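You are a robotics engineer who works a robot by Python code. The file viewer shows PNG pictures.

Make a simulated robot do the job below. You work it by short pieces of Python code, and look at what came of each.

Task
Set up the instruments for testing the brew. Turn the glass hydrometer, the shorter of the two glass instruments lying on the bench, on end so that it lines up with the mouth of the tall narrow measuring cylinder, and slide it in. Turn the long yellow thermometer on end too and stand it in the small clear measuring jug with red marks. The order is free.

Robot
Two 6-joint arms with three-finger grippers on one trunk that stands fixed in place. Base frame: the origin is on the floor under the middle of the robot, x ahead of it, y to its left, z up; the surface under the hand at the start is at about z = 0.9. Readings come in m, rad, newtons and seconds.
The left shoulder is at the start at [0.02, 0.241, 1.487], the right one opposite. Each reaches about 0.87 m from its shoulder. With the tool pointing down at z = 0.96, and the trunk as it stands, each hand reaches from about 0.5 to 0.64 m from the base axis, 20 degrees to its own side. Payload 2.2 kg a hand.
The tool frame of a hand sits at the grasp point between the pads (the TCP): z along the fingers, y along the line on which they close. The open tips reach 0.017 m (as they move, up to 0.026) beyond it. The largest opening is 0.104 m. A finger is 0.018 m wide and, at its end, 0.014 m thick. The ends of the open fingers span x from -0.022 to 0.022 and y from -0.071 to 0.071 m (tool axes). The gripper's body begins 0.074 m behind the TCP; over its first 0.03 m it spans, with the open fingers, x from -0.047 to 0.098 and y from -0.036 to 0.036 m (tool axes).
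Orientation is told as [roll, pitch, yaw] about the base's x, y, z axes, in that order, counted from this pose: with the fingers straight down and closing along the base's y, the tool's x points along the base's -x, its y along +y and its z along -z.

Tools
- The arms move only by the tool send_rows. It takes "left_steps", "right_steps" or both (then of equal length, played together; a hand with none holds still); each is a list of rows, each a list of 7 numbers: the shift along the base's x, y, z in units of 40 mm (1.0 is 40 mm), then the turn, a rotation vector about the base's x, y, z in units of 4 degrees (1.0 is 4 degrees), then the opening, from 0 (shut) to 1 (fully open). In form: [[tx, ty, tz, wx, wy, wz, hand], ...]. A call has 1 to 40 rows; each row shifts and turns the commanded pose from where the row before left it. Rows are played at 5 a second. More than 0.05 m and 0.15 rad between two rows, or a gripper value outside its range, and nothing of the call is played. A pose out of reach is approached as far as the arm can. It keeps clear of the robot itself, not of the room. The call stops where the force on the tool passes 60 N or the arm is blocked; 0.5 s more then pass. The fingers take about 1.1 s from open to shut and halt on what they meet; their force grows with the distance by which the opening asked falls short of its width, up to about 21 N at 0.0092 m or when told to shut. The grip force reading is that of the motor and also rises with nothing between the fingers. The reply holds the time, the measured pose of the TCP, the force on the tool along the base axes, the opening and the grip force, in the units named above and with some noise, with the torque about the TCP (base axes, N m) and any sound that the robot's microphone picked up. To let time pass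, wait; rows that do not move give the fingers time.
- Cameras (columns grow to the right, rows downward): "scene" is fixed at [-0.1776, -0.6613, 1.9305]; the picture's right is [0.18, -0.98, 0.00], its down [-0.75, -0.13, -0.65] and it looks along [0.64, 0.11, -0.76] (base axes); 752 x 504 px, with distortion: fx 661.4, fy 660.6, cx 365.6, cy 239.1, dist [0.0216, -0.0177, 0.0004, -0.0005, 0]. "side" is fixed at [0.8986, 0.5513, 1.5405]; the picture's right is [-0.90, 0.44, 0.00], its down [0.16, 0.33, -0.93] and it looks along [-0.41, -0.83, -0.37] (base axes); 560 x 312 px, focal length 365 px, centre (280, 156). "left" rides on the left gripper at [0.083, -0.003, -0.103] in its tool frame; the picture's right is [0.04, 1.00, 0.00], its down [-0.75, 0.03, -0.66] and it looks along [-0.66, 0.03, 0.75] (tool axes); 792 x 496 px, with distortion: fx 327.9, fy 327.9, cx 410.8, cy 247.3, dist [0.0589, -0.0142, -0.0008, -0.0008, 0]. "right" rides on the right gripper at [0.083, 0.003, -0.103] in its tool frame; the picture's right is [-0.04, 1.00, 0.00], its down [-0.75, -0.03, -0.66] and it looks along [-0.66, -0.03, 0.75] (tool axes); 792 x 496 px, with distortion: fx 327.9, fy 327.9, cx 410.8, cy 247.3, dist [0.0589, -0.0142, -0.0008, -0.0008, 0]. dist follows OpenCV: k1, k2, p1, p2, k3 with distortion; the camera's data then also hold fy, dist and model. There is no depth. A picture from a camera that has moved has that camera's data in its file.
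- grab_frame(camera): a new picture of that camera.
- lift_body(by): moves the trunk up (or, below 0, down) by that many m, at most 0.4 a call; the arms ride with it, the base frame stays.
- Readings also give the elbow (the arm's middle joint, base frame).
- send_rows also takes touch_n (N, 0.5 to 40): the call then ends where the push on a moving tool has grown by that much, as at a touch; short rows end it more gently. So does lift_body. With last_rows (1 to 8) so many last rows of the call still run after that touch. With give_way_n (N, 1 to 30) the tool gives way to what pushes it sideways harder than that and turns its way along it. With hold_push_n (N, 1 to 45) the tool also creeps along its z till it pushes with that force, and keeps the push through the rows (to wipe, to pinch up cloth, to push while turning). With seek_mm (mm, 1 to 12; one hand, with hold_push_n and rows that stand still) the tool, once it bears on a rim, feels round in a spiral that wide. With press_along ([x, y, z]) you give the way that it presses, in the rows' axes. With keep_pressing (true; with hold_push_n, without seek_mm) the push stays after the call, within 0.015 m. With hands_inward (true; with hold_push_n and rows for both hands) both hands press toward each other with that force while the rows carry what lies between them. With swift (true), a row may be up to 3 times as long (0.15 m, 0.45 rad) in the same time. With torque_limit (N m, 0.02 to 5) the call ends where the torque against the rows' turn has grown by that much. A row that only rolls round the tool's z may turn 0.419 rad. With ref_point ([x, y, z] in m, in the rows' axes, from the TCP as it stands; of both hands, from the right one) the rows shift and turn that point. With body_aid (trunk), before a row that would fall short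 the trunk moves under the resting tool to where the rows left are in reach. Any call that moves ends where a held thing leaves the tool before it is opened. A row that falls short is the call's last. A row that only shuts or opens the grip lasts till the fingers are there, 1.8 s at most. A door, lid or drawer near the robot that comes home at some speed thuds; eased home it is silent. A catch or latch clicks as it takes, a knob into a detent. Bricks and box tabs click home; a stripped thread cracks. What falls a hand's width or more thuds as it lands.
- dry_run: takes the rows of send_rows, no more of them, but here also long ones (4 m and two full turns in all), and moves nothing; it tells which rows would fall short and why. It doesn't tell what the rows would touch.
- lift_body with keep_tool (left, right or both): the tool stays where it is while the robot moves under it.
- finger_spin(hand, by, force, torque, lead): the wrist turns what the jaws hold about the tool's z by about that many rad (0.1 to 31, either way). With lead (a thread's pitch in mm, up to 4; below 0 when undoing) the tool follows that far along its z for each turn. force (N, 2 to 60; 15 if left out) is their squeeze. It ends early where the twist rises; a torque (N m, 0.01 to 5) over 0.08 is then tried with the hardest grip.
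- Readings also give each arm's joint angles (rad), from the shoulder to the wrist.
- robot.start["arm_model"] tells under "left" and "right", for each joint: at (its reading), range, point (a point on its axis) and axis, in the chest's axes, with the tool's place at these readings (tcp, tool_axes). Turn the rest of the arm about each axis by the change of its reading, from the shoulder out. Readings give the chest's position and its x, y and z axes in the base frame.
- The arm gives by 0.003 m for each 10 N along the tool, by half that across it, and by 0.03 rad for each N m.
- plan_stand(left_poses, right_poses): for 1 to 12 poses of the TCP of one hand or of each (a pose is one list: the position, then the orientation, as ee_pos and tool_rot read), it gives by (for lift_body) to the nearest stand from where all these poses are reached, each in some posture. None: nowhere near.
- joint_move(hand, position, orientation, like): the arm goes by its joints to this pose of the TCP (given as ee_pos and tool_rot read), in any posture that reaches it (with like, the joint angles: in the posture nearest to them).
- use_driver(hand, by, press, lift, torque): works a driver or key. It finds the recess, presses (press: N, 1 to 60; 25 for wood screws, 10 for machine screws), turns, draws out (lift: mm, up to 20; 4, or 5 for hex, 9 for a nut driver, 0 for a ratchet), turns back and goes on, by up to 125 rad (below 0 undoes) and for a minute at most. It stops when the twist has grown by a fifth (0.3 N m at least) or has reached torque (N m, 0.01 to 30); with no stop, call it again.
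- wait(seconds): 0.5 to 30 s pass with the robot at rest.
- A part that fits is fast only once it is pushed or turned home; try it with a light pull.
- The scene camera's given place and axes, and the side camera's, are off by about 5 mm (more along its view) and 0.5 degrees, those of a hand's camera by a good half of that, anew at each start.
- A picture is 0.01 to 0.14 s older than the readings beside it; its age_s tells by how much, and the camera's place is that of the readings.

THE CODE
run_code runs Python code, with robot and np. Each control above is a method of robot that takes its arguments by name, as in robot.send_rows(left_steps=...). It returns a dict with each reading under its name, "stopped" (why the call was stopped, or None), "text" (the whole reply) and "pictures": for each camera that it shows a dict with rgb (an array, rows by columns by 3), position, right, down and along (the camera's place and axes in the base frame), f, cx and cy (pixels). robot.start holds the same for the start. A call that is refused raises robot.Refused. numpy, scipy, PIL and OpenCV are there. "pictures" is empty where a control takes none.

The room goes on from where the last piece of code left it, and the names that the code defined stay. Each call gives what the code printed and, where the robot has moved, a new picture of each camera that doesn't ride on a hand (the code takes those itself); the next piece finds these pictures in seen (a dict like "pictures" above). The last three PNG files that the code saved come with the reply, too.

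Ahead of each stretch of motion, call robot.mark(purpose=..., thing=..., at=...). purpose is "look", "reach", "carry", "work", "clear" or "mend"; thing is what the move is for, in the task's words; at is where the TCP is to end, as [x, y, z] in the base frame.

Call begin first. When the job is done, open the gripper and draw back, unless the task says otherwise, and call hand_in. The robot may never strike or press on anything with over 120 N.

Request:
begin()

```text
The code runs in /workdir/runs/start0.
t: 0.0
left_ee_pos: [0.6128, 0.2408, 1.1906]
left_tool_rot: [0.0, -0.001, -0.001]
left_wrist_force: [-0.2, 0.8, -0.1]
left_moment: [0.0, -0.01, -0.01]
left_opening: 0.1041
left_finger_force: 0.1
left_joint angles: [0.918, 0.0, 0.0, 1.072, 0.0, -1.988, -0.002]
left_elbow: [0.3107, 0.2421, 1.3019]
right_ee_pos: [0.3901, -0.4066, 1.4171]
right_tool_rot: [0.001, 0.0, 0.0]
right_wrist_force: [-0.6, 0.2, 0.8]
right_moment: [0.0, -0.03, 0.01]
right_opening: 0.104
right_finger_force: 0.1
right_joint angles: [-0.176, 2.463, 0.0, 1.92, 2.388, -1.129, 0.239]
right_elbow: [0.0968, -0.4561, 1.7459]
trunk travel left (down, up): [-0.679, 0.063]
chest position: [0.0014, -0.0005, 1.4866]
chest axes: [[1.0, 0.0002, -0.0013], [-0.0002, 1.0, 0.0001], [0.0013, -0.0001, 1.0]]
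at 0 s; pictures: scene, side
```

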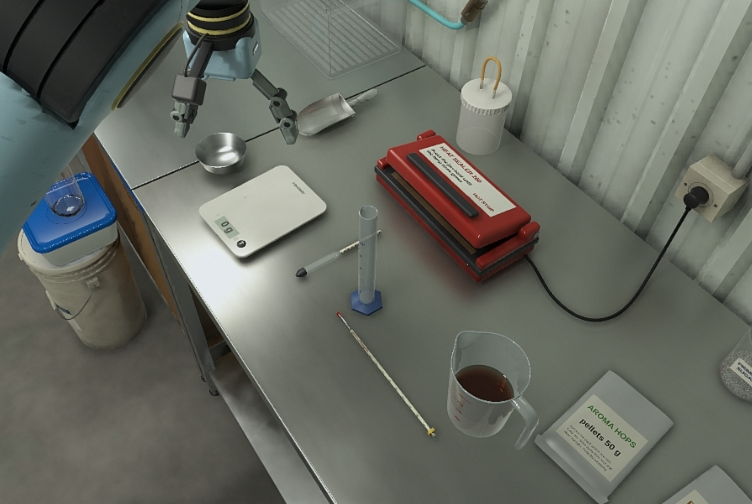

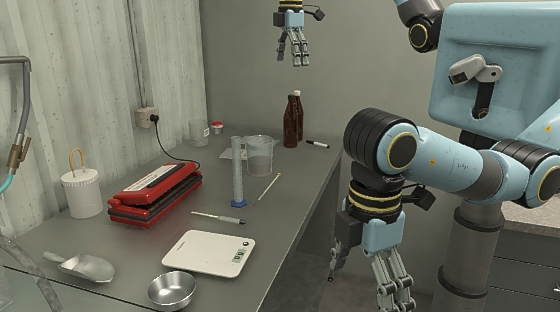

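```python
from PIL import Image
import cv2, json
print(robot.start.keys())
for k,v in robot.start.items():
    if k not in('pictures','text'): print(k,v)
P={}
for c in ['scene','side','left','right']:
    r=robot.grab_frame(camera=c)
    p=r['pictures'][c]; P[c]=p
    print(c,{k:v for k,v in p.items() if k!='rgb'})
def save(p,name,box=None,s=2):
    im=Image.fromarray(np.asarray(p['rgb']).astype(np.uint8))
    if box: im=im.crop(box)
    im=im.resize((int(im.width*s),int(im.height*s)),Image.BICUBIC); im.save(name)
save(P['scene'],'scene.png',(270,180,570,470),4)
save(P['left'],'left.png');save(P['right'],'right.png')
```

```text
dict_keys(['stopped', 'text', 't', 'left_ee_pos', 'left_tool_rot', 'left_wrist_force', 'left_moment', 'left_opening', 'left_finger_force', 'left_joint angles', 'left_elbow', 'right_ee_pos', 'right_tool_rot', 'right_wrist_force', 'right_moment', 'right_opening', 'right_finger_force', 'right_joint angles', 'right_elbow', 'trunk travel left (down, up)', 'chest position', 'chest axes', 'pictures', 'arm_model'])
stopped None
t 0.0
left_ee_pos [0.6128, 0.2408, 1.1906]
left_tool_rot [0.0, -0.001, -0.001]
left_wrist_force [-0.2, 0.8, -0.1]
left_moment [0.0, -0.01, -0.01]
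left_opening 0.1041
left_finger_force 0.1
left_joint angles [0.918, 0.0, 0.0, 1.072, 0.0, -1.988, -0.002]
left_elbow [0.3107, 0.2421, 1.3019]
right_ee_pos [0.3901, -0.4066, 1.4171]
right_tool_rot [0.001, 0.0, 0.0]
right_wrist_force [-0.6, 0.2, 0.8]
right_moment [0.0, -0.03, 0.01]
right_opening 0.104
right_finger_force 0.1
right_joint angles [-0.176, 2.463, 0.0, 1.92, 2.388, -1.129, 0.239]
right_elbow [0.0968, -0.4561, 1.7459]
trunk travel left (down, up) [-0.679, 0.063]
chest position [0.0014, -0.0005, 1.4866]
chest axes [[1.0, 0.0002, -0.0013], [-0.0002, 1.0, 0.0001], [0.0013, -0.0001, 1.0]]
arm_model {'left': {'at': [0.91787, 0.0, 0.0, 1.07146, -0.00035, -1.98828, -0.00122], 'range': [[-1.15192, 2.96706], [-0.40143, 2.56563], [0.0, 0.0], [0.03491, 2.51327], [-2.86234, 2.86234], [-2.00713, 2.00713], [-3.00197, 3.00197]], 'point': [[0.0194, 0.1703, 0.0002], [0.0194, 0.2413, 0.0002], [0.1012, 0.2413, -0.0623], [0.3106, 0.2413, -0.184], [0.4156, 0.2413, -0.1705], [0.6123, 0.2413, -0.0828], [0.6124, 0.2413, -0.1378]], 'axis': [[0.0, -1.0, 0.0001], [0.6071, 0.0001, 0.7946], [0.0, 0.0, 0.0], [0.0, -1.0, 0.0001], [-0.9135, 0.0, -0.4069], [0.0001, -1.0, -0.0002], [-0.0016, -0.0002, 1.0]], 'slides': [False, False, False, False, False, False, False], 'tcp': [0.6127, 0.2413, -0.295], 'tool_axes': [[-1.0, 0.0012, -0.0016], [0.0012, 1.0, 0.0002], [0.0016, 0.0002, -1.0]]}, 'right': {'at': [-0.17593, 2.46179, 0.0, 1.91951, 2.38778, -1.12958, 0.23963], 'range': [[-1.15192, 2.96706], [-0.40143, 2.56563], [0.0, 0.0], [0.03491, 2.51327], [-2.86234, 2.86234], [-2.00713, 2.00713], [-3.00197, 3.00197]], 'point': [[0.0194, -0.1701, 0.0003], [0.0194, -0.2411, 0.0003], [0.0334, -0.3058, 0.0791], [0.096, -0.4568, 0.2578], [0.1992, -0.453, 0.2347], [0.3885, -0.4067, 0.1429], [0.3886, -0.4067, 0.0879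]], 'axis': [[0.0, -1.0, 0.0001], [-0.9846, 0.0, 0.1747], [0.0, 0.0, 0.0], [0.1098, 0.7778, 0.6189], [0.8789, 0.2148, -0.4259], [0.2376, -0.9714, 0.0005], [0.0013, -0.0001, -1.0]], 'slides': [False, False, False, False, False, False, False], 'tcp': [0.3888, -0.4067, -0.0692], 'tool_axes': [[-1.0, -0.0002, -0.0013], [-0.0002, 1.0, -0.0001], [0.0013, -0.0001, -1.0]]}}
scene {'position': array([-0.1776, -0.6613,  1.9305]), 'right': array([ 0.1761, -0.9844,  0.    ]), 'down': array([-0.7515, -0.1345, -0.6458]), 'along': array([ 0.6357,  0.1137, -0.7635]), 'f': 661.4, 'cx': 365.6, 'cy': 239.1, 'fy': 660.6, 'dist': array([ 0.0216, -0.0177,  0.0004, -0.0005,  0.    ]), 'model': 'radial', 'age_s': 0.039}
side {'position': array([0.8986, 0.5513, 1.5405]), 'right': array([-0.8972,  0.4416,  0.    ]), 'down': array([ 0.1647,  0.3345, -0.9279]), 'along': array([-0.4098, -0.8325, -0.3728]), 'f': 365.0, 'cx': 280.0, 'cy': 156.0, 'age_s': 0.047}
left {'position': array([0.5305, 0.2378, 1.2926]), 'right': array([-3.830e-02,  9.992e-01,  4.000e-04]), 'down': array([0.7539, 0.0286, 0.6563]), 'along': array([ 0.6558,  0.0255, -0.7545]), 'f': 327.9, 'cx': 410.8, 'cy': 247.3, 'fy': 327.9, 'dist': array([ 0.0589, -0.0142, -0.0008, -0.0008,  0.    ]), 'model': 'radial', 'age_s': 0.02}
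right {'position': array([ 0.3078, -0.4038,  1.52  ]), 'right': array([ 0.0387,  0.9992, -0.    ]), 'down': array([ 0.7547, -0.0292,  0.6554]), 'along': array([ 0.6549, -0.0254, -0.7553]), 'f': 327.9, 'cx': 410.8, 'cy': 247.3, 'fy': 327.9, 'dist': array([ 0.0589, -0.0142, -0.0008, -0.0008,  0.    ]), 'model': 'radial', 'age_s': 0.025}
at 0 s; pictures: scene.png, left.png, right.png
```

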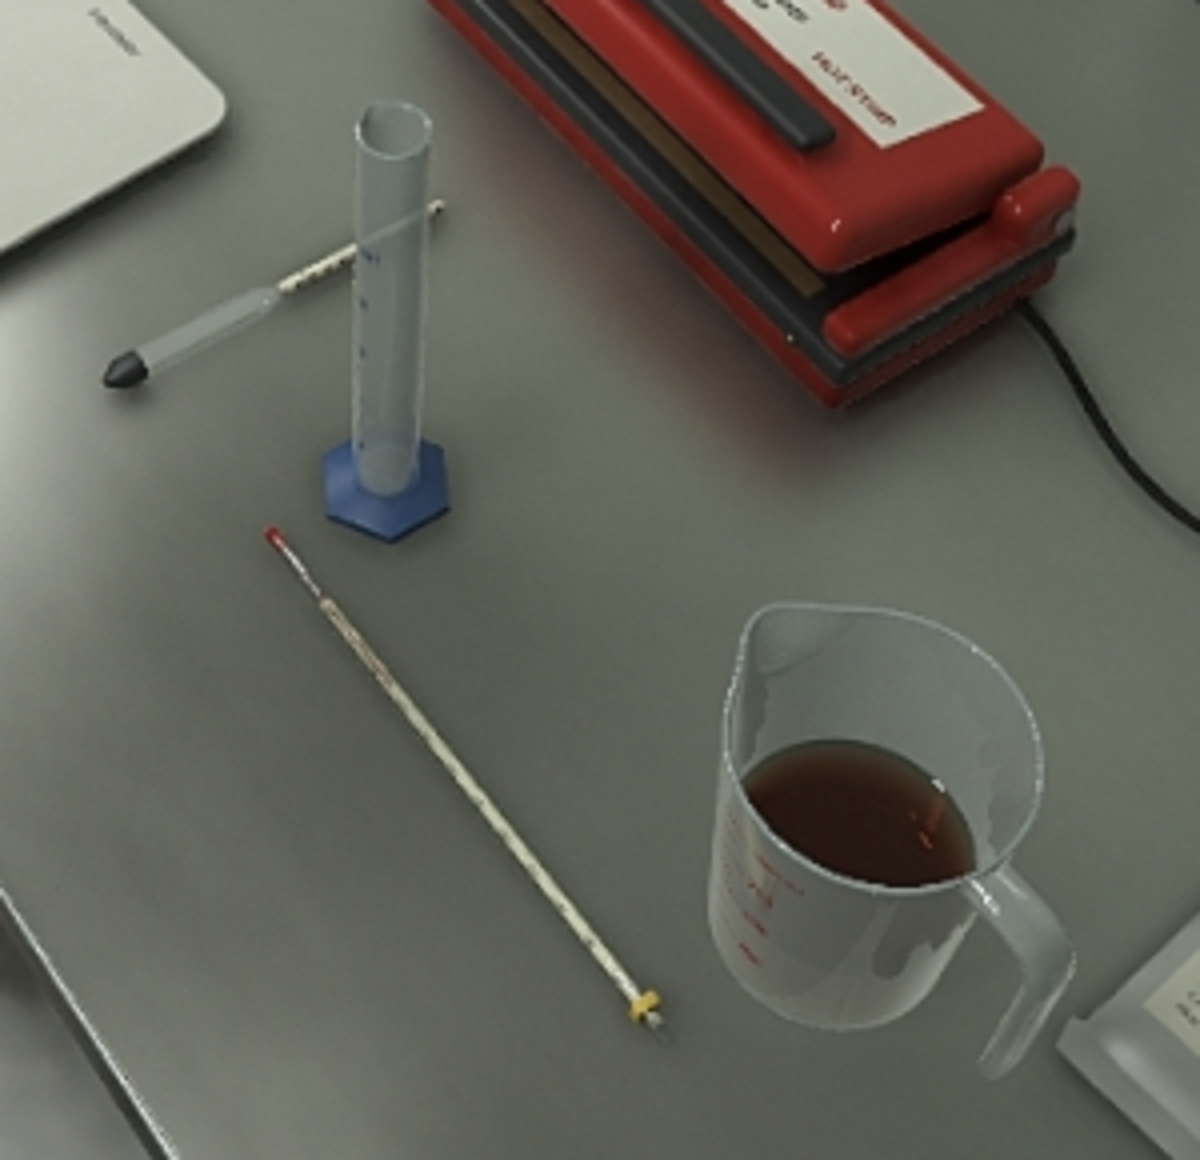

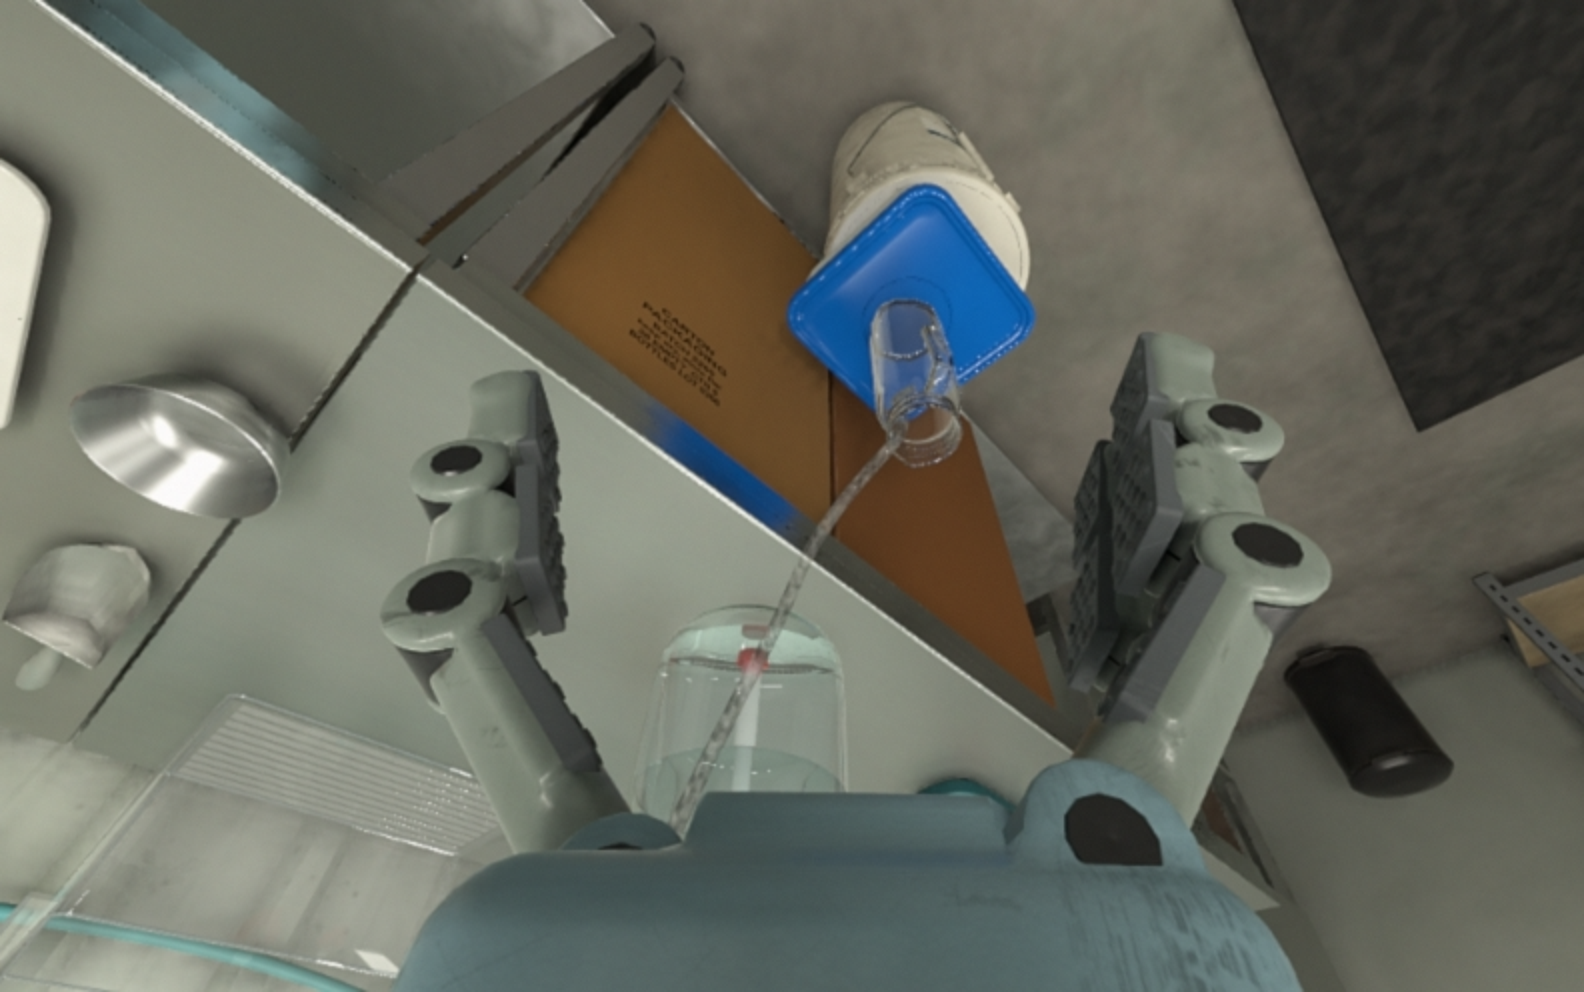

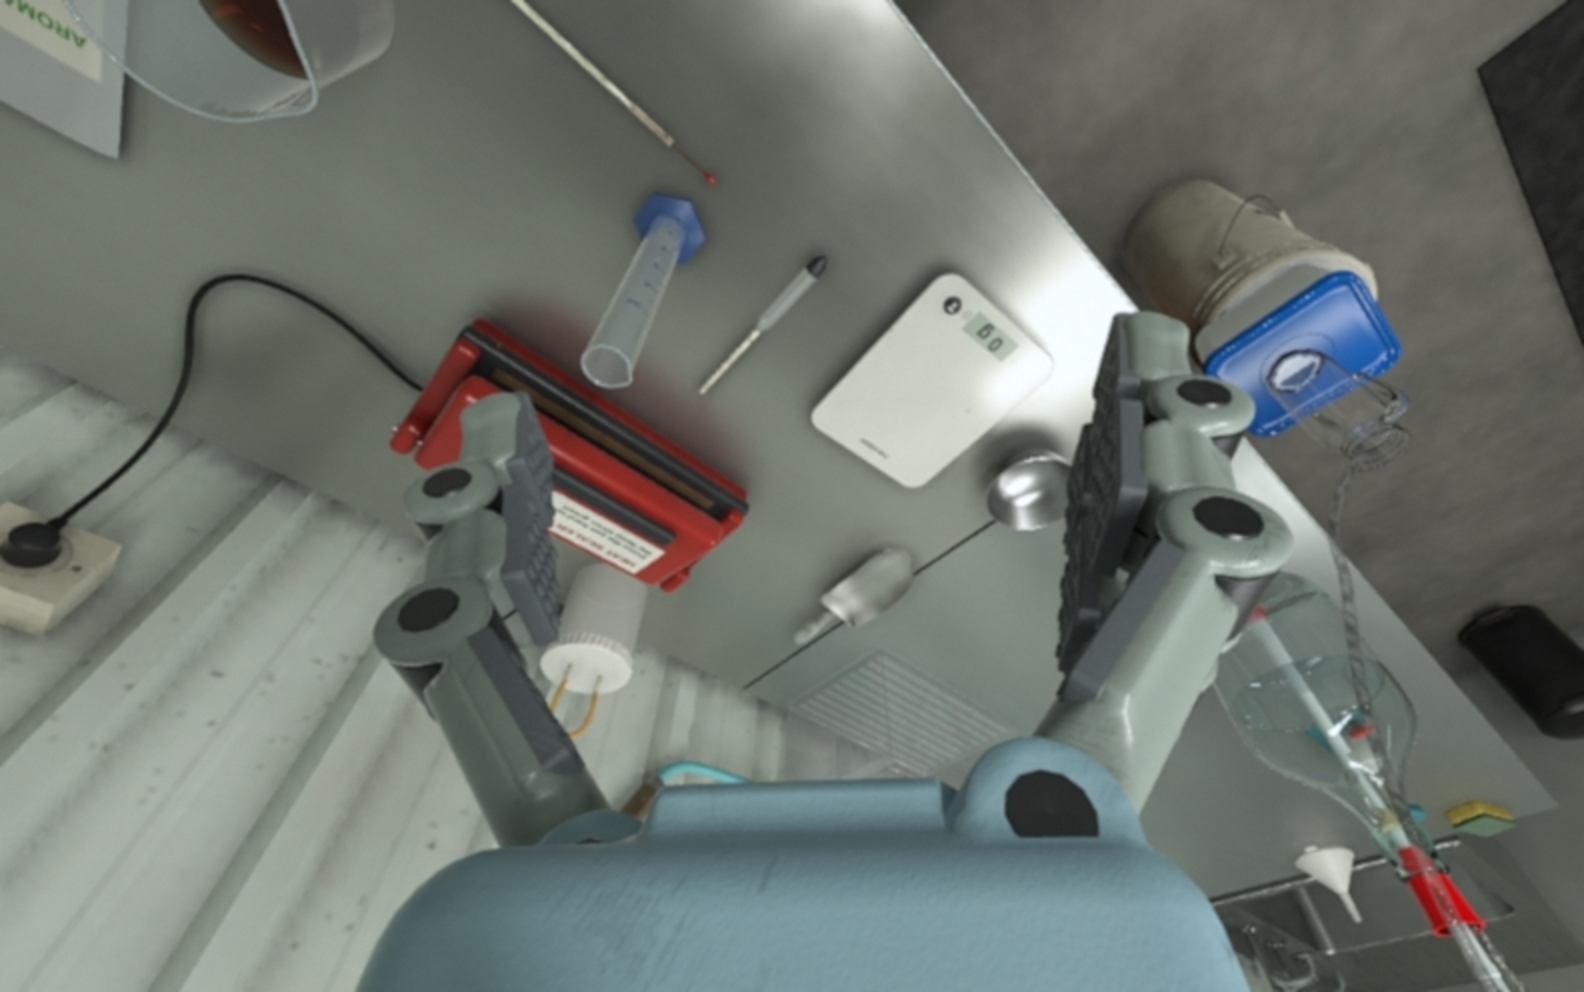

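```python
def K(p): return np.array([[p['f'],0,p['cx']],[0,p.get('fy',p['f']),p['cy']],[0,0,1.]])
def D(p): return np.array(p.get('dist',np.zeros(5)),float)
def Rc(p): return np.array([p['right'],p['down'],p['along']],float).T
def ray(p,uv):
    n=cv2.undistortPoints(np.array([[uv]],float),K(p),D(p))[0,0]
    d=Rc(p)@np.array([n[0],n[1],1]); return np.array(p['position'],float),d/np.linalg.norm(d)
def proj(p,X):
    X=np.atleast_2d(X).astype(float); Y=(X-p['position'])@Rc(p)
    return cv2.projectPoints(Y,np.zeros(3),np.zeros(3),K(p),D(p))[0][:,0]
def onz(p,uv,z):
    o,d=ray(p,uv); return o+d*(z-o[2])/d[2]
def tri(obs):
    A=np.zeros((3,3));b=np.zeros(3)
    for p,uv in obs:
        o,d=ray(p,uv);M=np.eye(3)-np.outer(d,d);A+=M;b+=M@o
    X=np.linalg.solve(A,b)
    return X,[np.round(proj(p,X)[0]-uv,1) for p,uv in obs]
def avg(c,n=8):
    ps=[robot.grab_frame(camera=c)['pictures'][c] for _ in range(n)]
    q=dict(ps[-1]); q['rgb']=np.mean([np.asarray(p['rgb'],float) for p in ps],0)
    for k in ('position','right','down','along'): q[k]=np.mean([p[k] for p in ps],0)
    return q
from PIL import ImageDraw
def zoom(p,name,box,s=6,step=10,pts=None,gain=1):
    im=Image.fromarray(np.clip(np.asarray(p['rgb'])*gain,0,255).astype(np.uint8)).crop(box)
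    im=im.resize((im.width*s,im.height*s),Image.BICUBIC); d=ImageDraw.Draw(im)
    for x in range((box[0]//step+1)*step,box[2],step):
        X=(x-box[0]+.5)*s; d.line([X,0,X,8],fill='yellow'); d.text((X-8,10),str(x),fill='yellow')
    for y in range((box[1]//step+1)*step,box[3],step):
        Y=(y-box[1]+.5)*s; d.line([0,Y,8,Y],fill='yellow'); d.text((10,Y-5),str(y),fill='yellow')
    if pts is not None:
        for u,v in pts:
            X=(u-box[0]+.5)*s;Y=(v-box[1]+.5)*s; d.ellipse([X-1.5,Y-1.5,X+1.5,Y+1.5],fill='magenta')
    im.save(name)
for c in ['scene','side','right']: P[c]=avg(c)
P0=dict(P)
zoom(P['scene'],'a.png',(285,195,405,335),8)
zoom(P['side'],'b.png',(180,120,300,240),9)
zoom(P['right'],'c.png',(280,70,430,210),8)
```

```text
at 0 s; pictures: a.png, b.png, c.png
```

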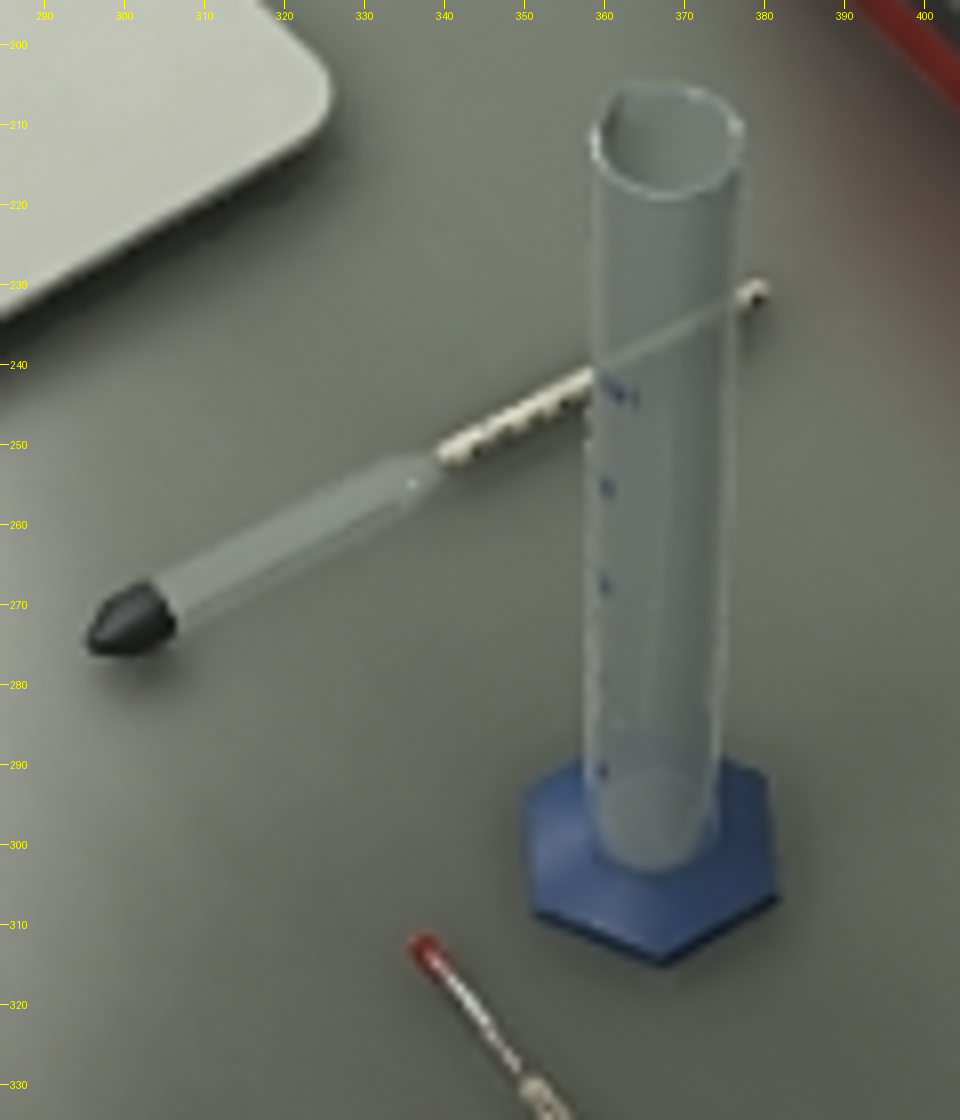

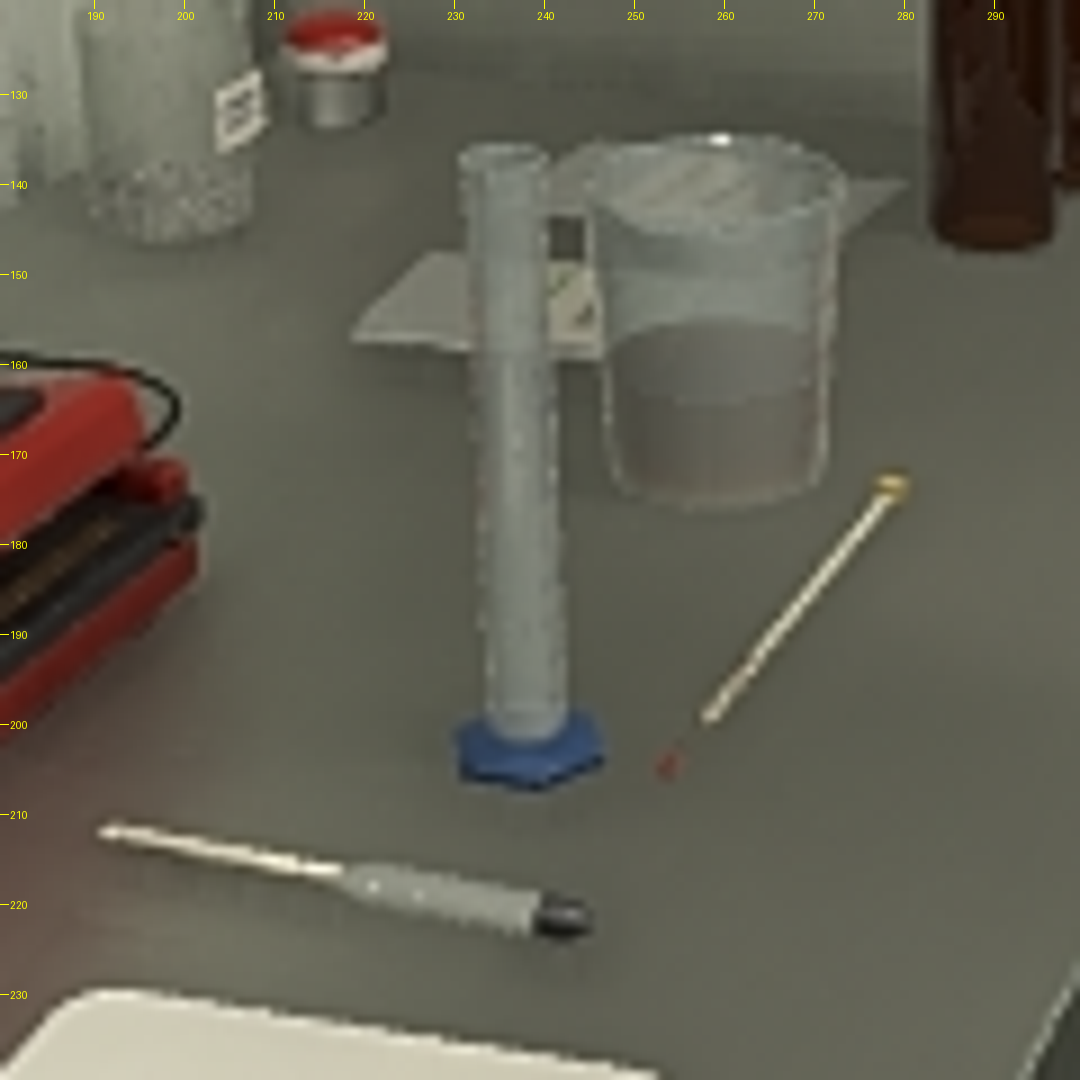

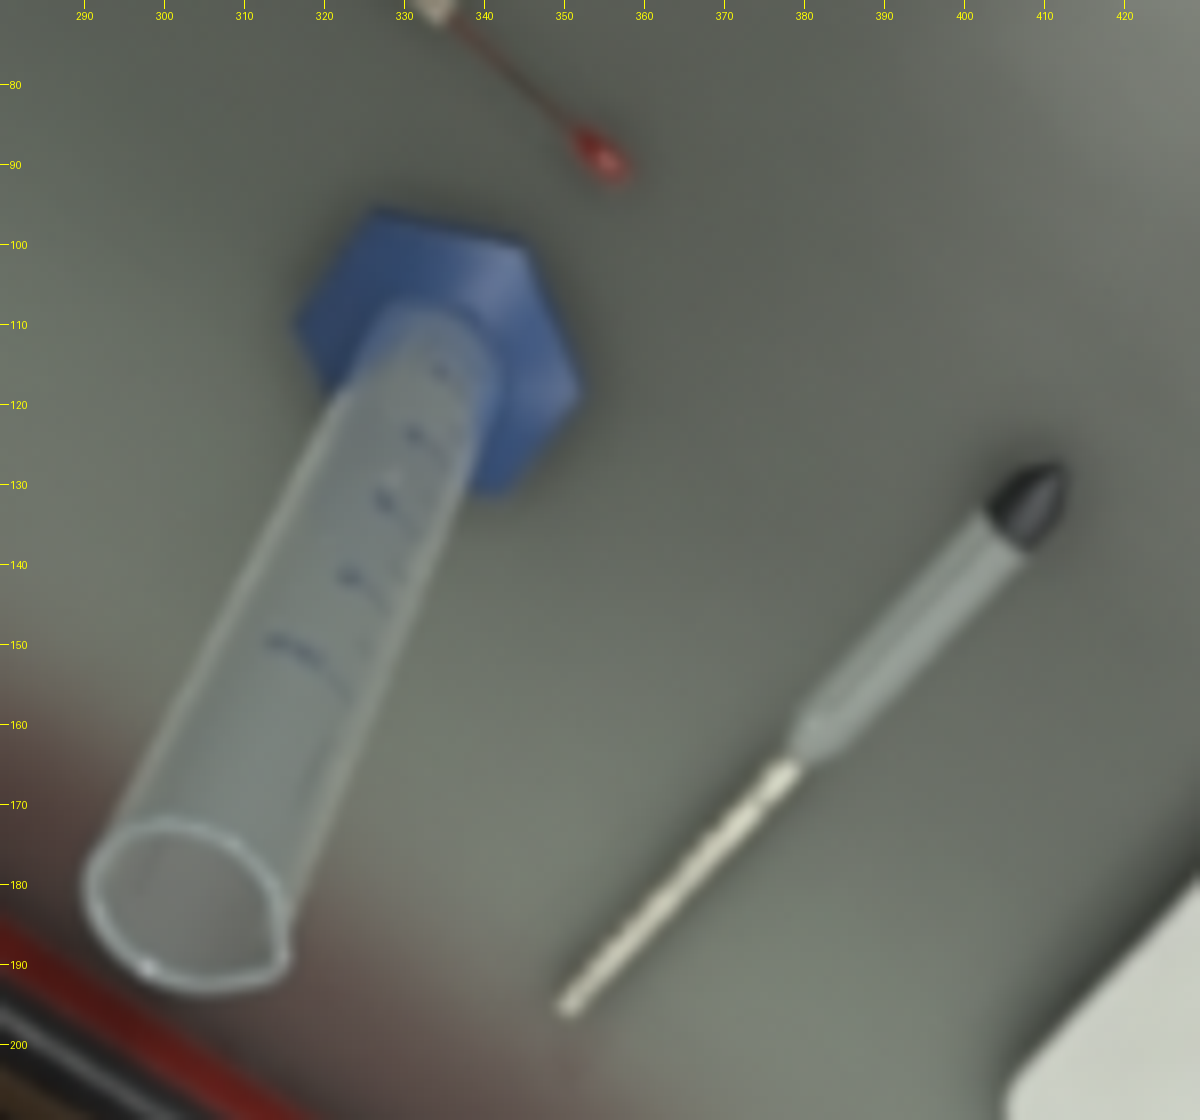

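```python
np.set_printoptions(precision=4,suppress=True)
S,Sd,Rr=P0['scene'],P0['side'],P0['right']
F={'hy_tip':[(295.5,275),(245.2,222),(412,127.5)],
'hy_neck':[(339.5,251.5),(217.5,216.3),(379,165)],
'hy_top':[(380,230.3),(190.5,211.8),(349.7,196)],
'cyl_top':[(367.8,212),(235.4,137.3),(302.6,182.5)],
'cyl_base':[(365.8,300),(238.3,202.5),(334,114)],
'th_bulb':[(337.6,313.3),(253.7,204.5),(354.5,88.8)],
'th_n':[(350.5,330),(258.2,199.3),(335,72)],
'th_collar':[(431.3,431.2),(278.7,173.5),None]}
X={}
for k,v in F.items():
    X[k],e=tri([(p,uv) for p,uv in zip((S,Sd,Rr),v) if uv]); print(k,X[k],e, [onz(p,uv,X[k][2]) for p,uv in zip((S,Sd,Rr),v) if uv])
zoom(S,'a.png',(410,315,550,460),8)
zoom(Rr,'b.png',(0,0,370,110),4)
save(Sd,'c.png',None,3)
```

```text
hy_tip [ 0.5507 -0.4019  0.9103] [array([3.9, 4. ]), array([ 0.9, -1. ]), array([4.8, 4.4])] [array([ 0.5586, -0.3922,  0.9103]), array([ 0.5553, -0.3978,  0.9103]), array([ 0.5422, -0.4106,  0.9103])]
hy_neck [ 0.6217 -0.4721  0.912 ] [array([3.1, 3.6]), array([ 0.6, -0.9]), array([4.1, 3.4])] [array([ 0.6295, -0.4643,  0.912 ]), array([ 0.6251, -0.4676,  0.912 ]), array([ 0.6139, -0.4796,  0.912 ])]
hy_top [ 0.6932 -0.5426  0.91  ] [array([3.5, 3.2]), array([ 0.8, -0.8]), array([4.3, 3.1])] [array([ 0.7005, -0.5341,  0.91  ]), array([ 0.6969, -0.5386,  0.91  ]), array([ 0.685 , -0.5505,  0.91  ])]
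cyl_top [ 0.5222 -0.5442  1.1491] [array([2.8, 3.9]), array([ 0.6, -1. ]), array([5.2, 4.6])] [array([ 0.5297, -0.5384,  1.1491]), array([ 0.5273, -0.5359,  1.1491]), array([ 0.5154, -0.5492,  1.1491])]
cyl_base [ 0.5225 -0.5434  0.9044] [array([3.7, 3.3]), array([ 0.8, -1.1]), array([5.3, 3.9])] [array([ 0.5287, -0.5354,  0.9044]), array([ 0.5277, -0.5374,  0.9044]), array([ 0.5153, -0.5517,  0.9044])]
th_bulb [ 0.481  -0.4986  0.9087] [array([4. , 3.5]), array([ 0.9, -1.1]), array([5.6, 4.6])] [array([ 0.4872, -0.4899,  0.9087]), array([ 0.4869, -0.4929,  0.9087]), array([ 0.4734, -0.5071,  0.9087])]
th_n [ 0.4525 -0.5277  0.9077] [array([3.7, 2.5]), array([ 0.7, -1. ]), array([5.3, 3.4])] [array([ 0.4564, -0.5201,  0.9077]), array([ 0.4574, -0.5222,  0.9077]), array([ 0.4473, -0.5356,  0.9077])]
th_collar [ 0.2926 -0.6873  0.9073] [array([ 0.9, -1. ]), array([0.5, 0.2])] [array([ 0.2906, -0.686 ,  0.9073]), array([ 0.2936, -0.6901,  0.9073])]
at 0 s; pictures: a.png, b.png, c.png
```

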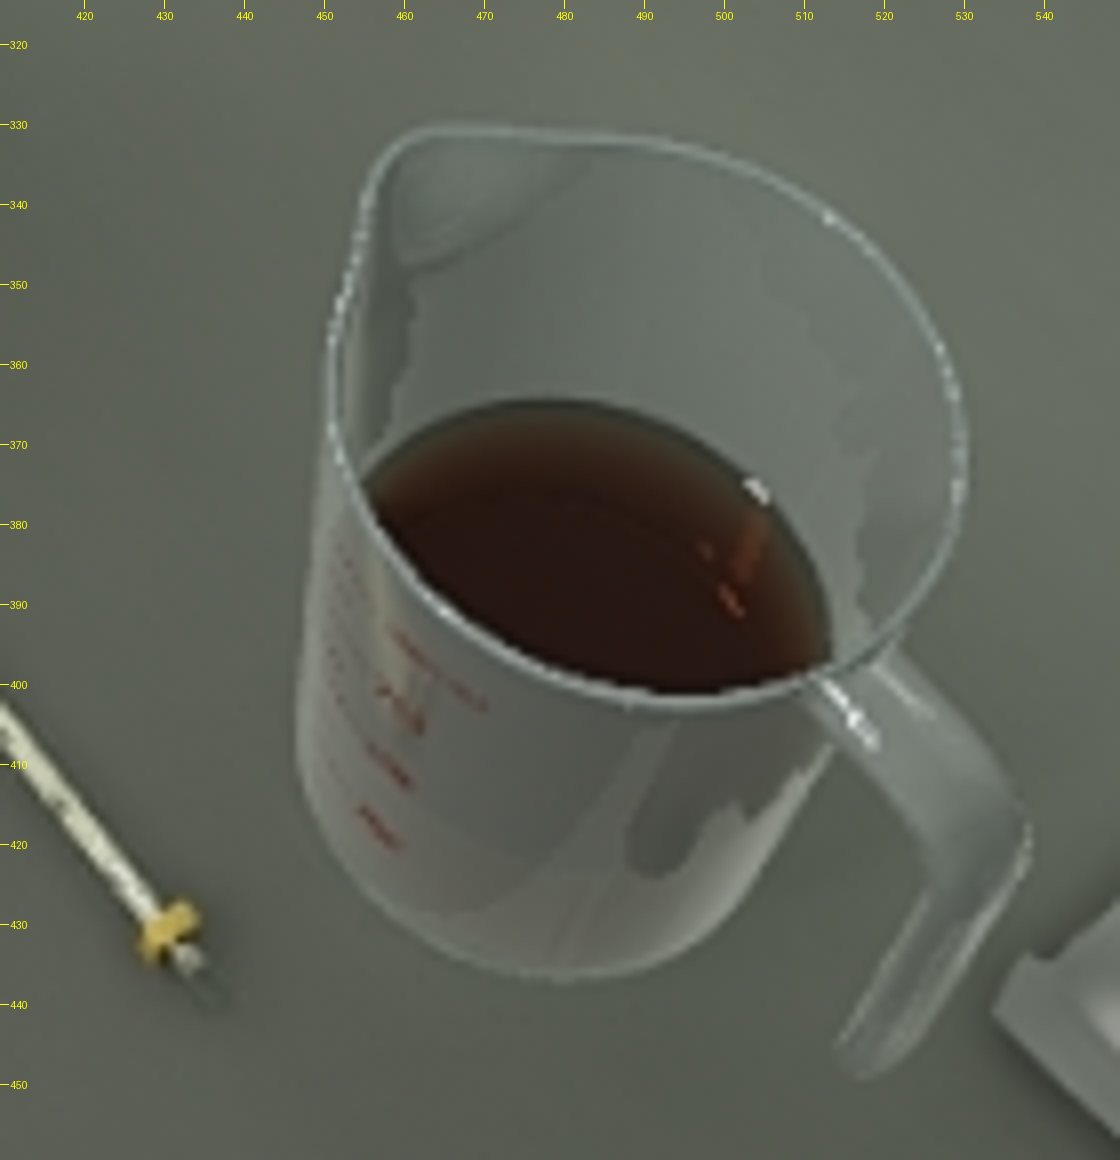

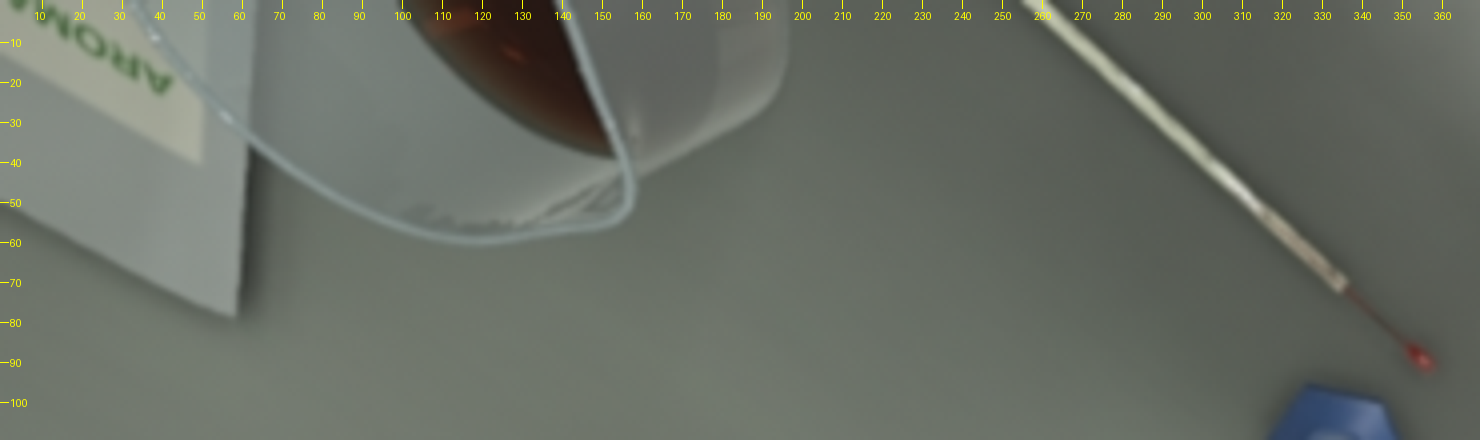

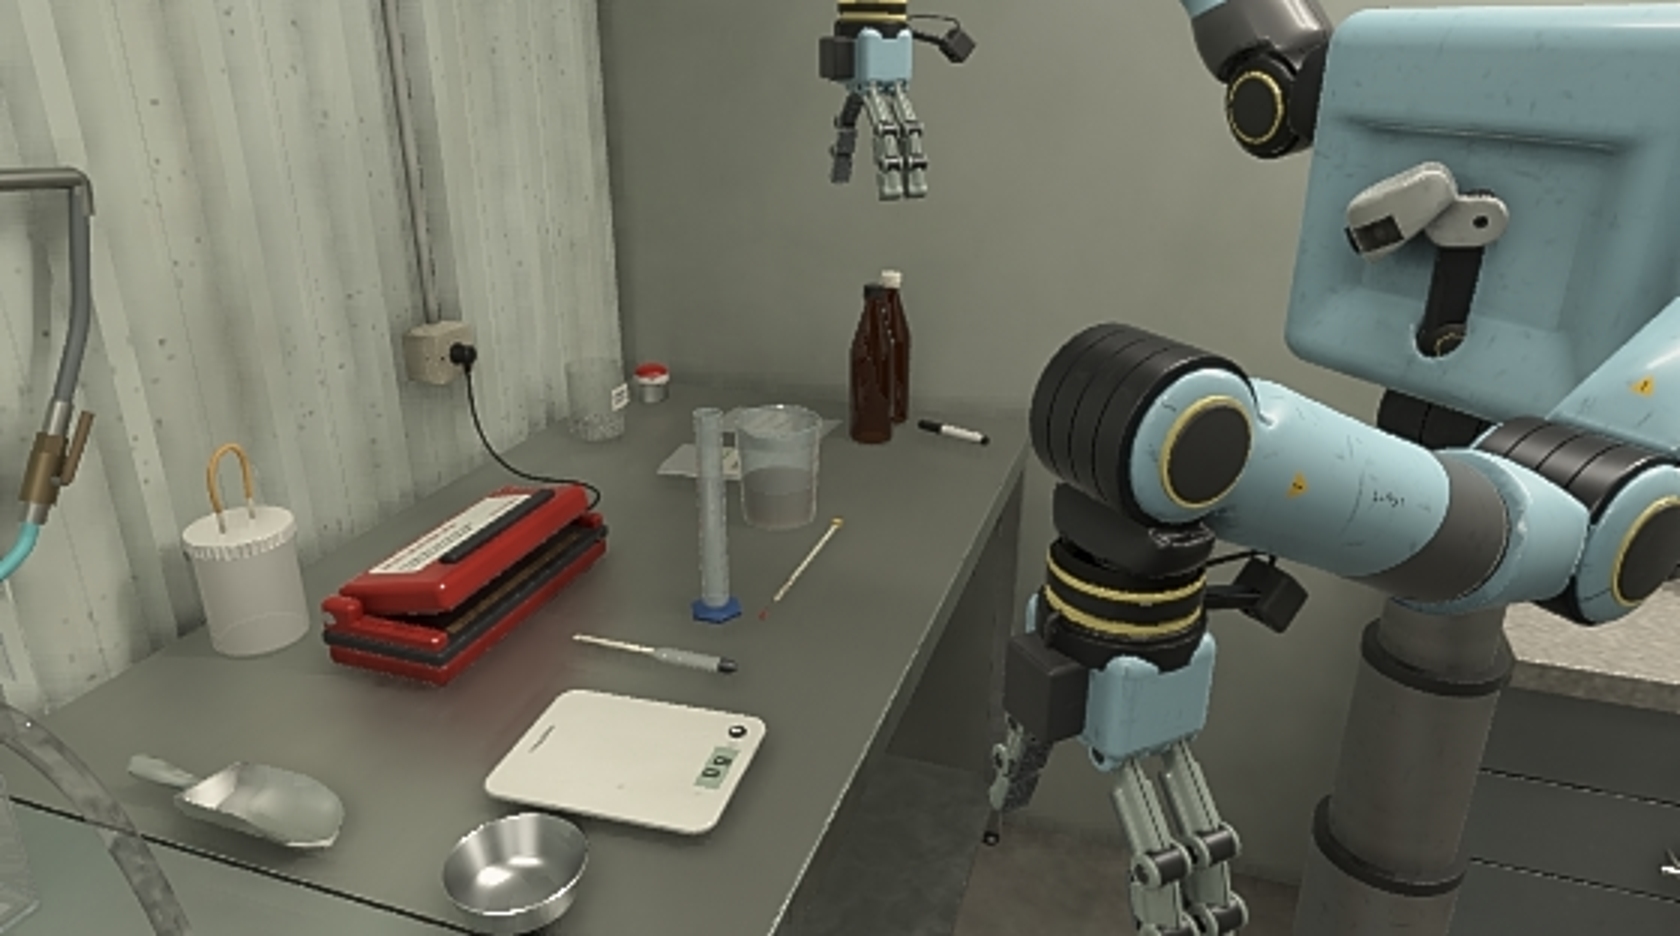

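```python
from scipy.spatial.transform import Rotation as Rot
from scipy.optimize import least_squares
R0=np.diag([-1.,1,-1])
def rpy2R(r): return Rot.from_euler('xyz',r).as_matrix()@R0
def R2rpy(R): return Rot.from_matrix(R@R0.T).as_euler('xyz')
def unit(v): v=np.array(v,float); return v/np.linalg.norm(v)
def frame(z,x):
    z=unit(z); x=unit(np.array(x,float)-np.dot(x,z)*z); return np.array([x,np.cross(z,x),z]).T
Z=np.array([0,0,1.])
u=unit([*(X['hy_tip']-X['hy_top'])[:2],0]); print(u)
g=X['hy_top']+u*0.02; g[2]=0.92
for a in [-20,-10,0,10,15,20,30,40]:
    ar=np.radians(a)
    for sg in (1,-1):
        R=frame(-Z*np.cos(ar)-u*np.sin(ar),-u*sg)
        try:
            r=robot.plan_stand(right_poses=[[*g,*R2rpy(R)]]); print(a,sg,r['text'])
        except Exception as e: print(a,e)
for uv in [(130,188),(335,503),(425,67),(240,258),(327,208),(282,165),(199,210),(480,281),(377,180),(533,255)]: print(uv,onz(S,uv,0.9))
```

```text
[-0.7115  0.7026  0.    ]
-20 1 by: None
-20 -1 by: None
-10 1 by: None
-10 -1 by: None
0 1 by: None
0 -1 by: None
10 1 by: None
10 -1 by: None
15 1 by: -0.5
15 -1 by: -0.5
20 1 by: -0.5
20 -1 by: -0.5
30 1 by: -0.5
30 -1 by: -0.5
40 1 by: -0.5
40 -1 by: -0.5
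(130, 188) [0.7338 0.0227 0.9   ]
(335, 503) [ 0.154  -0.5548  0.9   ]
(425, 67) [ 1.2884 -0.5568  0.9   ]
(240, 258) [ 0.5878 -0.2704  0.9   ]
(327, 208) [ 0.7513 -0.4118  0.9   ]
(282, 165) [ 0.8628 -0.2839  0.9   ]
(199, 210) [ 0.6979 -0.1466  0.9   ]
(480, 281) [ 0.6147 -0.7446  0.9   ]
(377, 180) [ 0.8532 -0.5025  0.9   ]
(533, 255) [ 0.6984 -0.8444  0.9   ]
at 0 s; pictures: scene, side
```

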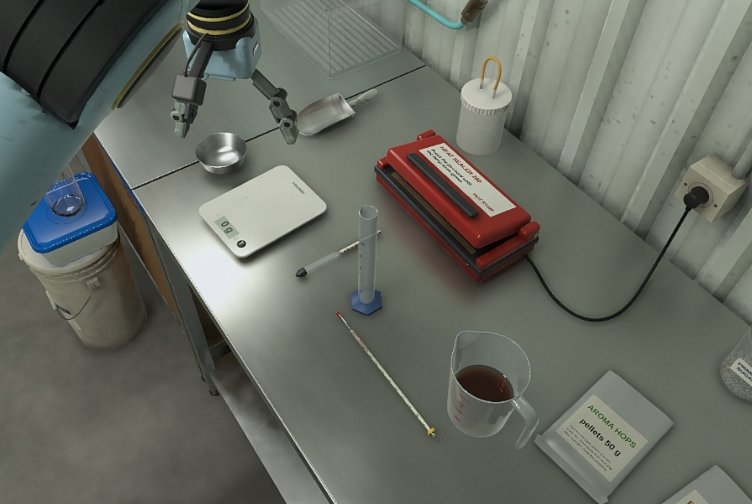

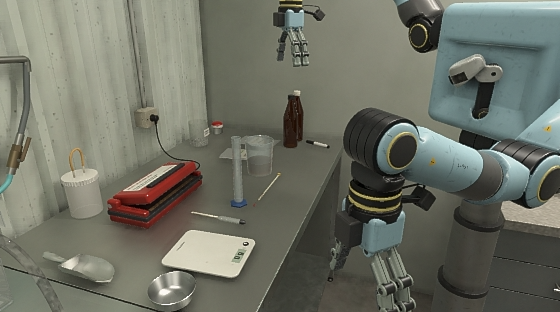

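```python
AM=robot.start['arm_model']
def fk(q,hand='right',chest=np.array([0.0014,-0.0005,1.4866]),full=False):
    m=AM[hand]; R=np.eye(3); t=np.zeros(3); pts=[]
    for i in range(7):
        p=np.array(m['point'][i]); pts.append(R@p+t+chest)
        a=np.array(m['axis'][i])
        if np.linalg.norm(a)<.5: continue
        Ri=cv2.Rodrigues(unit(a)*(q[i]-m['at'][i]))[0]
        t=t+R@(p-Ri@p); R=R@Ri
    pos=R@np.array(m['tcp'])+t+chest; Rt=R@np.array(m['tool_axes']).T
    return (pos,Rt,np.array(pts)) if full else (pos,Rt)
IDX=[0,1,3,4,5,6]
def ik(pos,R,q0,dz=0,hand='right'):
    rg=np.array(AM[hand]['range'])[IDX]; ch=np.array([0.0014,-0.0005,1.4866+dz])
    def f(x):
        q=np.zeros(7);q[IDX]=x;p,Rt=fk(q,hand,ch)
        return np.r_[p-pos,0.2*cv2.Rodrigues(Rt@R.T)[0].ravel()]
    s=least_squares(f,np.clip(np.array(q0)[IDX],rg[:,0]+1e-4,rg[:,1]-1e-4),bounds=(rg[:,0],rg[:,1]),max_nfev=60)
    q=np.zeros(7);q[IDX]=s.x; return q,np.linalg.norm(s.fun)
def allik(pos,R,dz=0,n=25,hand='right'):
    rg=np.array(AM[hand]['range']); out=[]; rs=np.random.RandomState(0)
    for i in range(n):
        q,e=ik(pos,R,rs.uniform(rg[:,0],rg[:,1]),dz,hand)
        if e<1e-4 and not any(np.abs(q-o).max()<.02 for o in out): out.append(q)
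    return out
q0=np.array(robot.start['right_joint angles'])
print(fk(q0,full=True))
for e in [0.035,0.1,0.2,0.3,0.5,1,2,2.5]:
    q=q0.copy();q[3]=e;p=fk(q,full=True)[2];print(e,np.linalg.norm(p[5]-p[1]))
for dz in [0,-0.1,-0.2,-0.3,-0.4]:
    sh=np.array([0.0208,-0.2416,1.487+dz])
    print(dz,[ (a,round(np.linalg.norm(g-0.212*(-Z*np.cos(np.radians(a))-u*np.sin(np.radians(a)))-sh),3)) for a in (0,10,15,20,25,30,40,50)])
for q in allik(np.array(robot.start['right_ee_pos']),R0): print(q,fk(q,full=True)[2][3])
```

```text
(array([ 0.3902, -0.407 ,  1.4175]), array([[-1.    , -0.0013,  0.0014],
       [-0.0013,  1.    , -0.0009],
       [-0.0014, -0.0009, -1.    ]]), array([[ 0.0208, -0.1706,  1.4869],
       [ 0.0208, -0.2416,  1.4869],
       [ 0.0348, -0.3062,  1.5658],
       [ 0.0975, -0.457 ,  1.7447],
       [ 0.2007, -0.4532,  1.7215],
       [ 0.3899, -0.4069,  1.6296],
       [ 0.39  , -0.4069,  1.5746]]))
0.035 0.6609227499058176
0.1 0.6621736514349913
0.2 0.6627344258488334
0.3 0.6616413202929682
0.5 0.6545085969566722
1 0.6084311920467781
2 0.4083108726586248
2.5 0.266939590788296
0 [(0, np.float64(0.801)), (10, np.float64(0.772)), (15, np.float64(0.759)), (20, np.float64(0.748)), (25, np.float64(0.738)), (30, np.float64(0.729)), (40, np.float64(0.718)), (50, np.float64(0.714))]
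-0.1 [(0, np.float64(0.762)), (10, np.float64(0.731)), (15, np.float64(0.717)), (20, np.float64(0.704)), (25, np.float64(0.692)), (30, np.float64(0.682)), (40, np.float64(0.667)), (50, np.float64(0.659))]
-0.2 [(0, np.float64(0.734)), (10, np.float64(0.702)), (15, np.float64(0.686)), (20, np.float64(0.672)), (25, np.float64(0.659)), (30, np.float64(0.647)), (40, np.float64(0.627)), (50, np.float64(0.614))]
-0.3 [(0, np.float64(0.72)), (10, np.float64(0.686)), (15, np.float64(0.67)), (20, np.float64(0.654)), (25, np.float64(0.64)), (30, np.float64(0.626)), (40, np.float64(0.602)), (50, np.float64(0.584))]
-0.4 [(0, np.float64(0.719)), (10, np.float64(0.685)), (15, np.float64(0.668)), (20, np.float64(0.652)), (25, np.float64(0.636)), (30, np.float64(0.62)), (40, np.float64(0.593)), (50, np.float64(0.57))]
[-0.1774  2.464   0.      1.9205 -0.7515  1.1282 -2.9017] [ 0.0979 -0.4567  1.7448]
[-0.1773  2.464   0.      1.9202  2.39   -1.1285  0.2397] [ 0.0978 -0.4567  1.7448]
at 0 s; pictures: none, as the robot has not moved
```

```python
for a in [20,30,40,50]:
    ar=np.radians(a); R=frame(-Z*np.cos(ar)-u*np.sin(ar),-u)
    for dz in (-0.15,-0.25,-0.35):
        for q in allik(g,R,dz,15): print(a,dz,q.round(2),fk(q,chest=np.array([0,0,1.4866+dz]),full=True)[2][3].round(2))
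def rows_to(p0,Ra,p1,Rb,o,n=1):
    d=(np.array(p1)-p0)/0.04/n; w=np.degrees(Rot.from_matrix(Rb@Ra.T).as_rotvec())/4/n
    return [[*d,*w,o]]*n
p0=np.array(robot.start['right_ee_pos'])
for a in (0,20,30,45,60):
    ar=np.radians(a); R=frame(-Z*np.cos(ar)-u*np.sin(ar),-u)
    print(a,robot.dry_run(right_steps=rows_to(p0,R0,g,R,1,4))['text'])
for s in (0.04,0.06,0.08,0.1,0.12,0.14,0.16,0.2,0.25,0.3):
    gg=X['hy_top']+u*s; gg[2]=0.92
    print(s,[(a,robot.plan_stand(right_poses=[[*gg,*R2rpy(frame(-Z*np.cos(np.radians(a))-u*np.sin(np.radians(a)),-u))]])['text']) for a in (0,10,20,30)])
```

```text
20 -0.25 [ 1.22  0.37  0.    0.32 -0.03 -1.24 -2.69] [ 0.33 -0.36  1.15]
20 -0.35 [ 1.25  0.39  0.    0.56 -0.02 -1.52 -2.71] [ 0.33 -0.37  1.07]
30 -0.15 [ 1.07  0.33  0.    0.23 -0.13 -0.87 -2.56] [ 0.32 -0.35  1.21]
30 -0.25 [ 0.95  0.37  0.    0.77 -0.04 -1.3  -2.61] [ 0.3  -0.36  1.08]
30 -0.35 [ 1.05  0.39  0.    0.9  -0.05 -1.51 -2.67] [ 0.31 -0.37  1.01]
40 -0.15 [ 0.82  0.32  0.    0.65 -0.21 -0.91 -2.45] [ 0.28 -0.35  1.14]
40 -0.25 [ 0.81  0.36  0.    0.97 -0.13 -1.22 -2.54] [ 0.27 -0.36  1.04]
40 -0.35 [ 0.92  0.38  0.    1.1  -0.11 -1.43 -2.62] [ 0.29 -0.37  0.97]
50 -0.15 [0.71 0.3  0.   0.77 2.76 0.81 0.83] [ 0.26 -0.34  1.11]
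50 -0.15 [ 0.71  0.3   0.    0.77 -0.38 -0.81 -2.31] [ 0.26 -0.34  1.11]
50 -0.25 [ 0.71  0.34  0.    1.08 -0.26 -1.1  -2.46] [ 0.25 -0.36  1.01]
50 -0.35 [ 0.8   0.37  0.    1.23 -0.21 -1.32 -2.56] [ 0.27 -0.36  0.94]
0 right hand would fall short: row 2, 3, 4 (row 2: joint 2 at its end (1 is at the shoulder); short by 0.092 m and 0.367 rad; no clear posture reaches the last pose from here; with body_aid the robot looks for a place from which the rows are in reach)
20 right hand would fall short: row 1, 2, 3, 4 (row 1: joint 2 at its end (1 is at the shoulder); short by 0.013 m and 0.052 rad; the last pose is in reach with the trunk moved by -0.25 m; with body_aid the robot looks for a place from which the rows are in reach)
30 right hand would fall short: row 1, 2, 3, 4 (row 1: joint 2 at its end (1 is at the shoulder); short by 0.037 m and 0.157 rad; the last pose is in reach with the trunk moved by -0.15 m; with body_aid the robot looks for a place from which the rows are in reach)
45 right hand would fall short: row 1, 2, 3, 4 (row 1: joint 2 at its end (1 is at the shoulder); short by 0.069 m and 0.279 rad; the last pose is in reach with the trunk moved by -0.2 m; with body_aid the robot looks for a place from which the rows are in reach)
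60 right hand would fall short: row 1, 2, 3, 4 (row 1: joint 2 at its end (1 is at the shoulder); short by 0.089 m and 0.367 rad; the last pose is in reach with the trunk moved by -0.2 m; with body_aid the robot looks for a place from which the rows are in reach)
0.04 [(0, 'by: None'), (10, 'by: None'), (20, 'by: -0.4'), (30, 'by: -0.5')]
0.06 [(0, 'by: None'), (10, 'by: -0.4'), (20, 'by: -0.4'), (30, 'by: -0.4')]
0.08 [(0, 'by: None'), (10, 'by: -0.3'), (20, 'by: -0.4'), (30, 'by: -0.4')]
0.1 [(0, 'by: None'), (10, 'by: -0.3'), (20, 'by: -0.3'), (30, 'by: -0.4')]
0.12 [(0, 'by: -0.3'), (10, 'by: -0.3'), (20, 'by: -0.3'), (30, 'by: -0.3')]
0.14 [(0, 'by: -0.2'), (10, 'by: -0.3'), (20, 'by: -0.3'), (30, 'by: -0.3')]
0.16 [(0, 'by: -0.2'), (10, 'by: -0.2'), (20, 'by: -0.3'), (30, 'by: -0.2')]
0.2 [(0, 'by: -0.2'), (10, 'by: -0.2'), (20, 'by: -0.2'), (30, 'by: -0.2')]
0.25 [(0, 'by: -0.1'), (10, 'by: -0.2'), (20, 'by: -0.1'), (30, 'by: -0.1')]
0.3 [(0, 'by: -0.1'), (10, 'by: -0.1'), (20, 'by: -0.1'), (30, 'by: -0.1')]
at 0 s; pictures: scene, side
```

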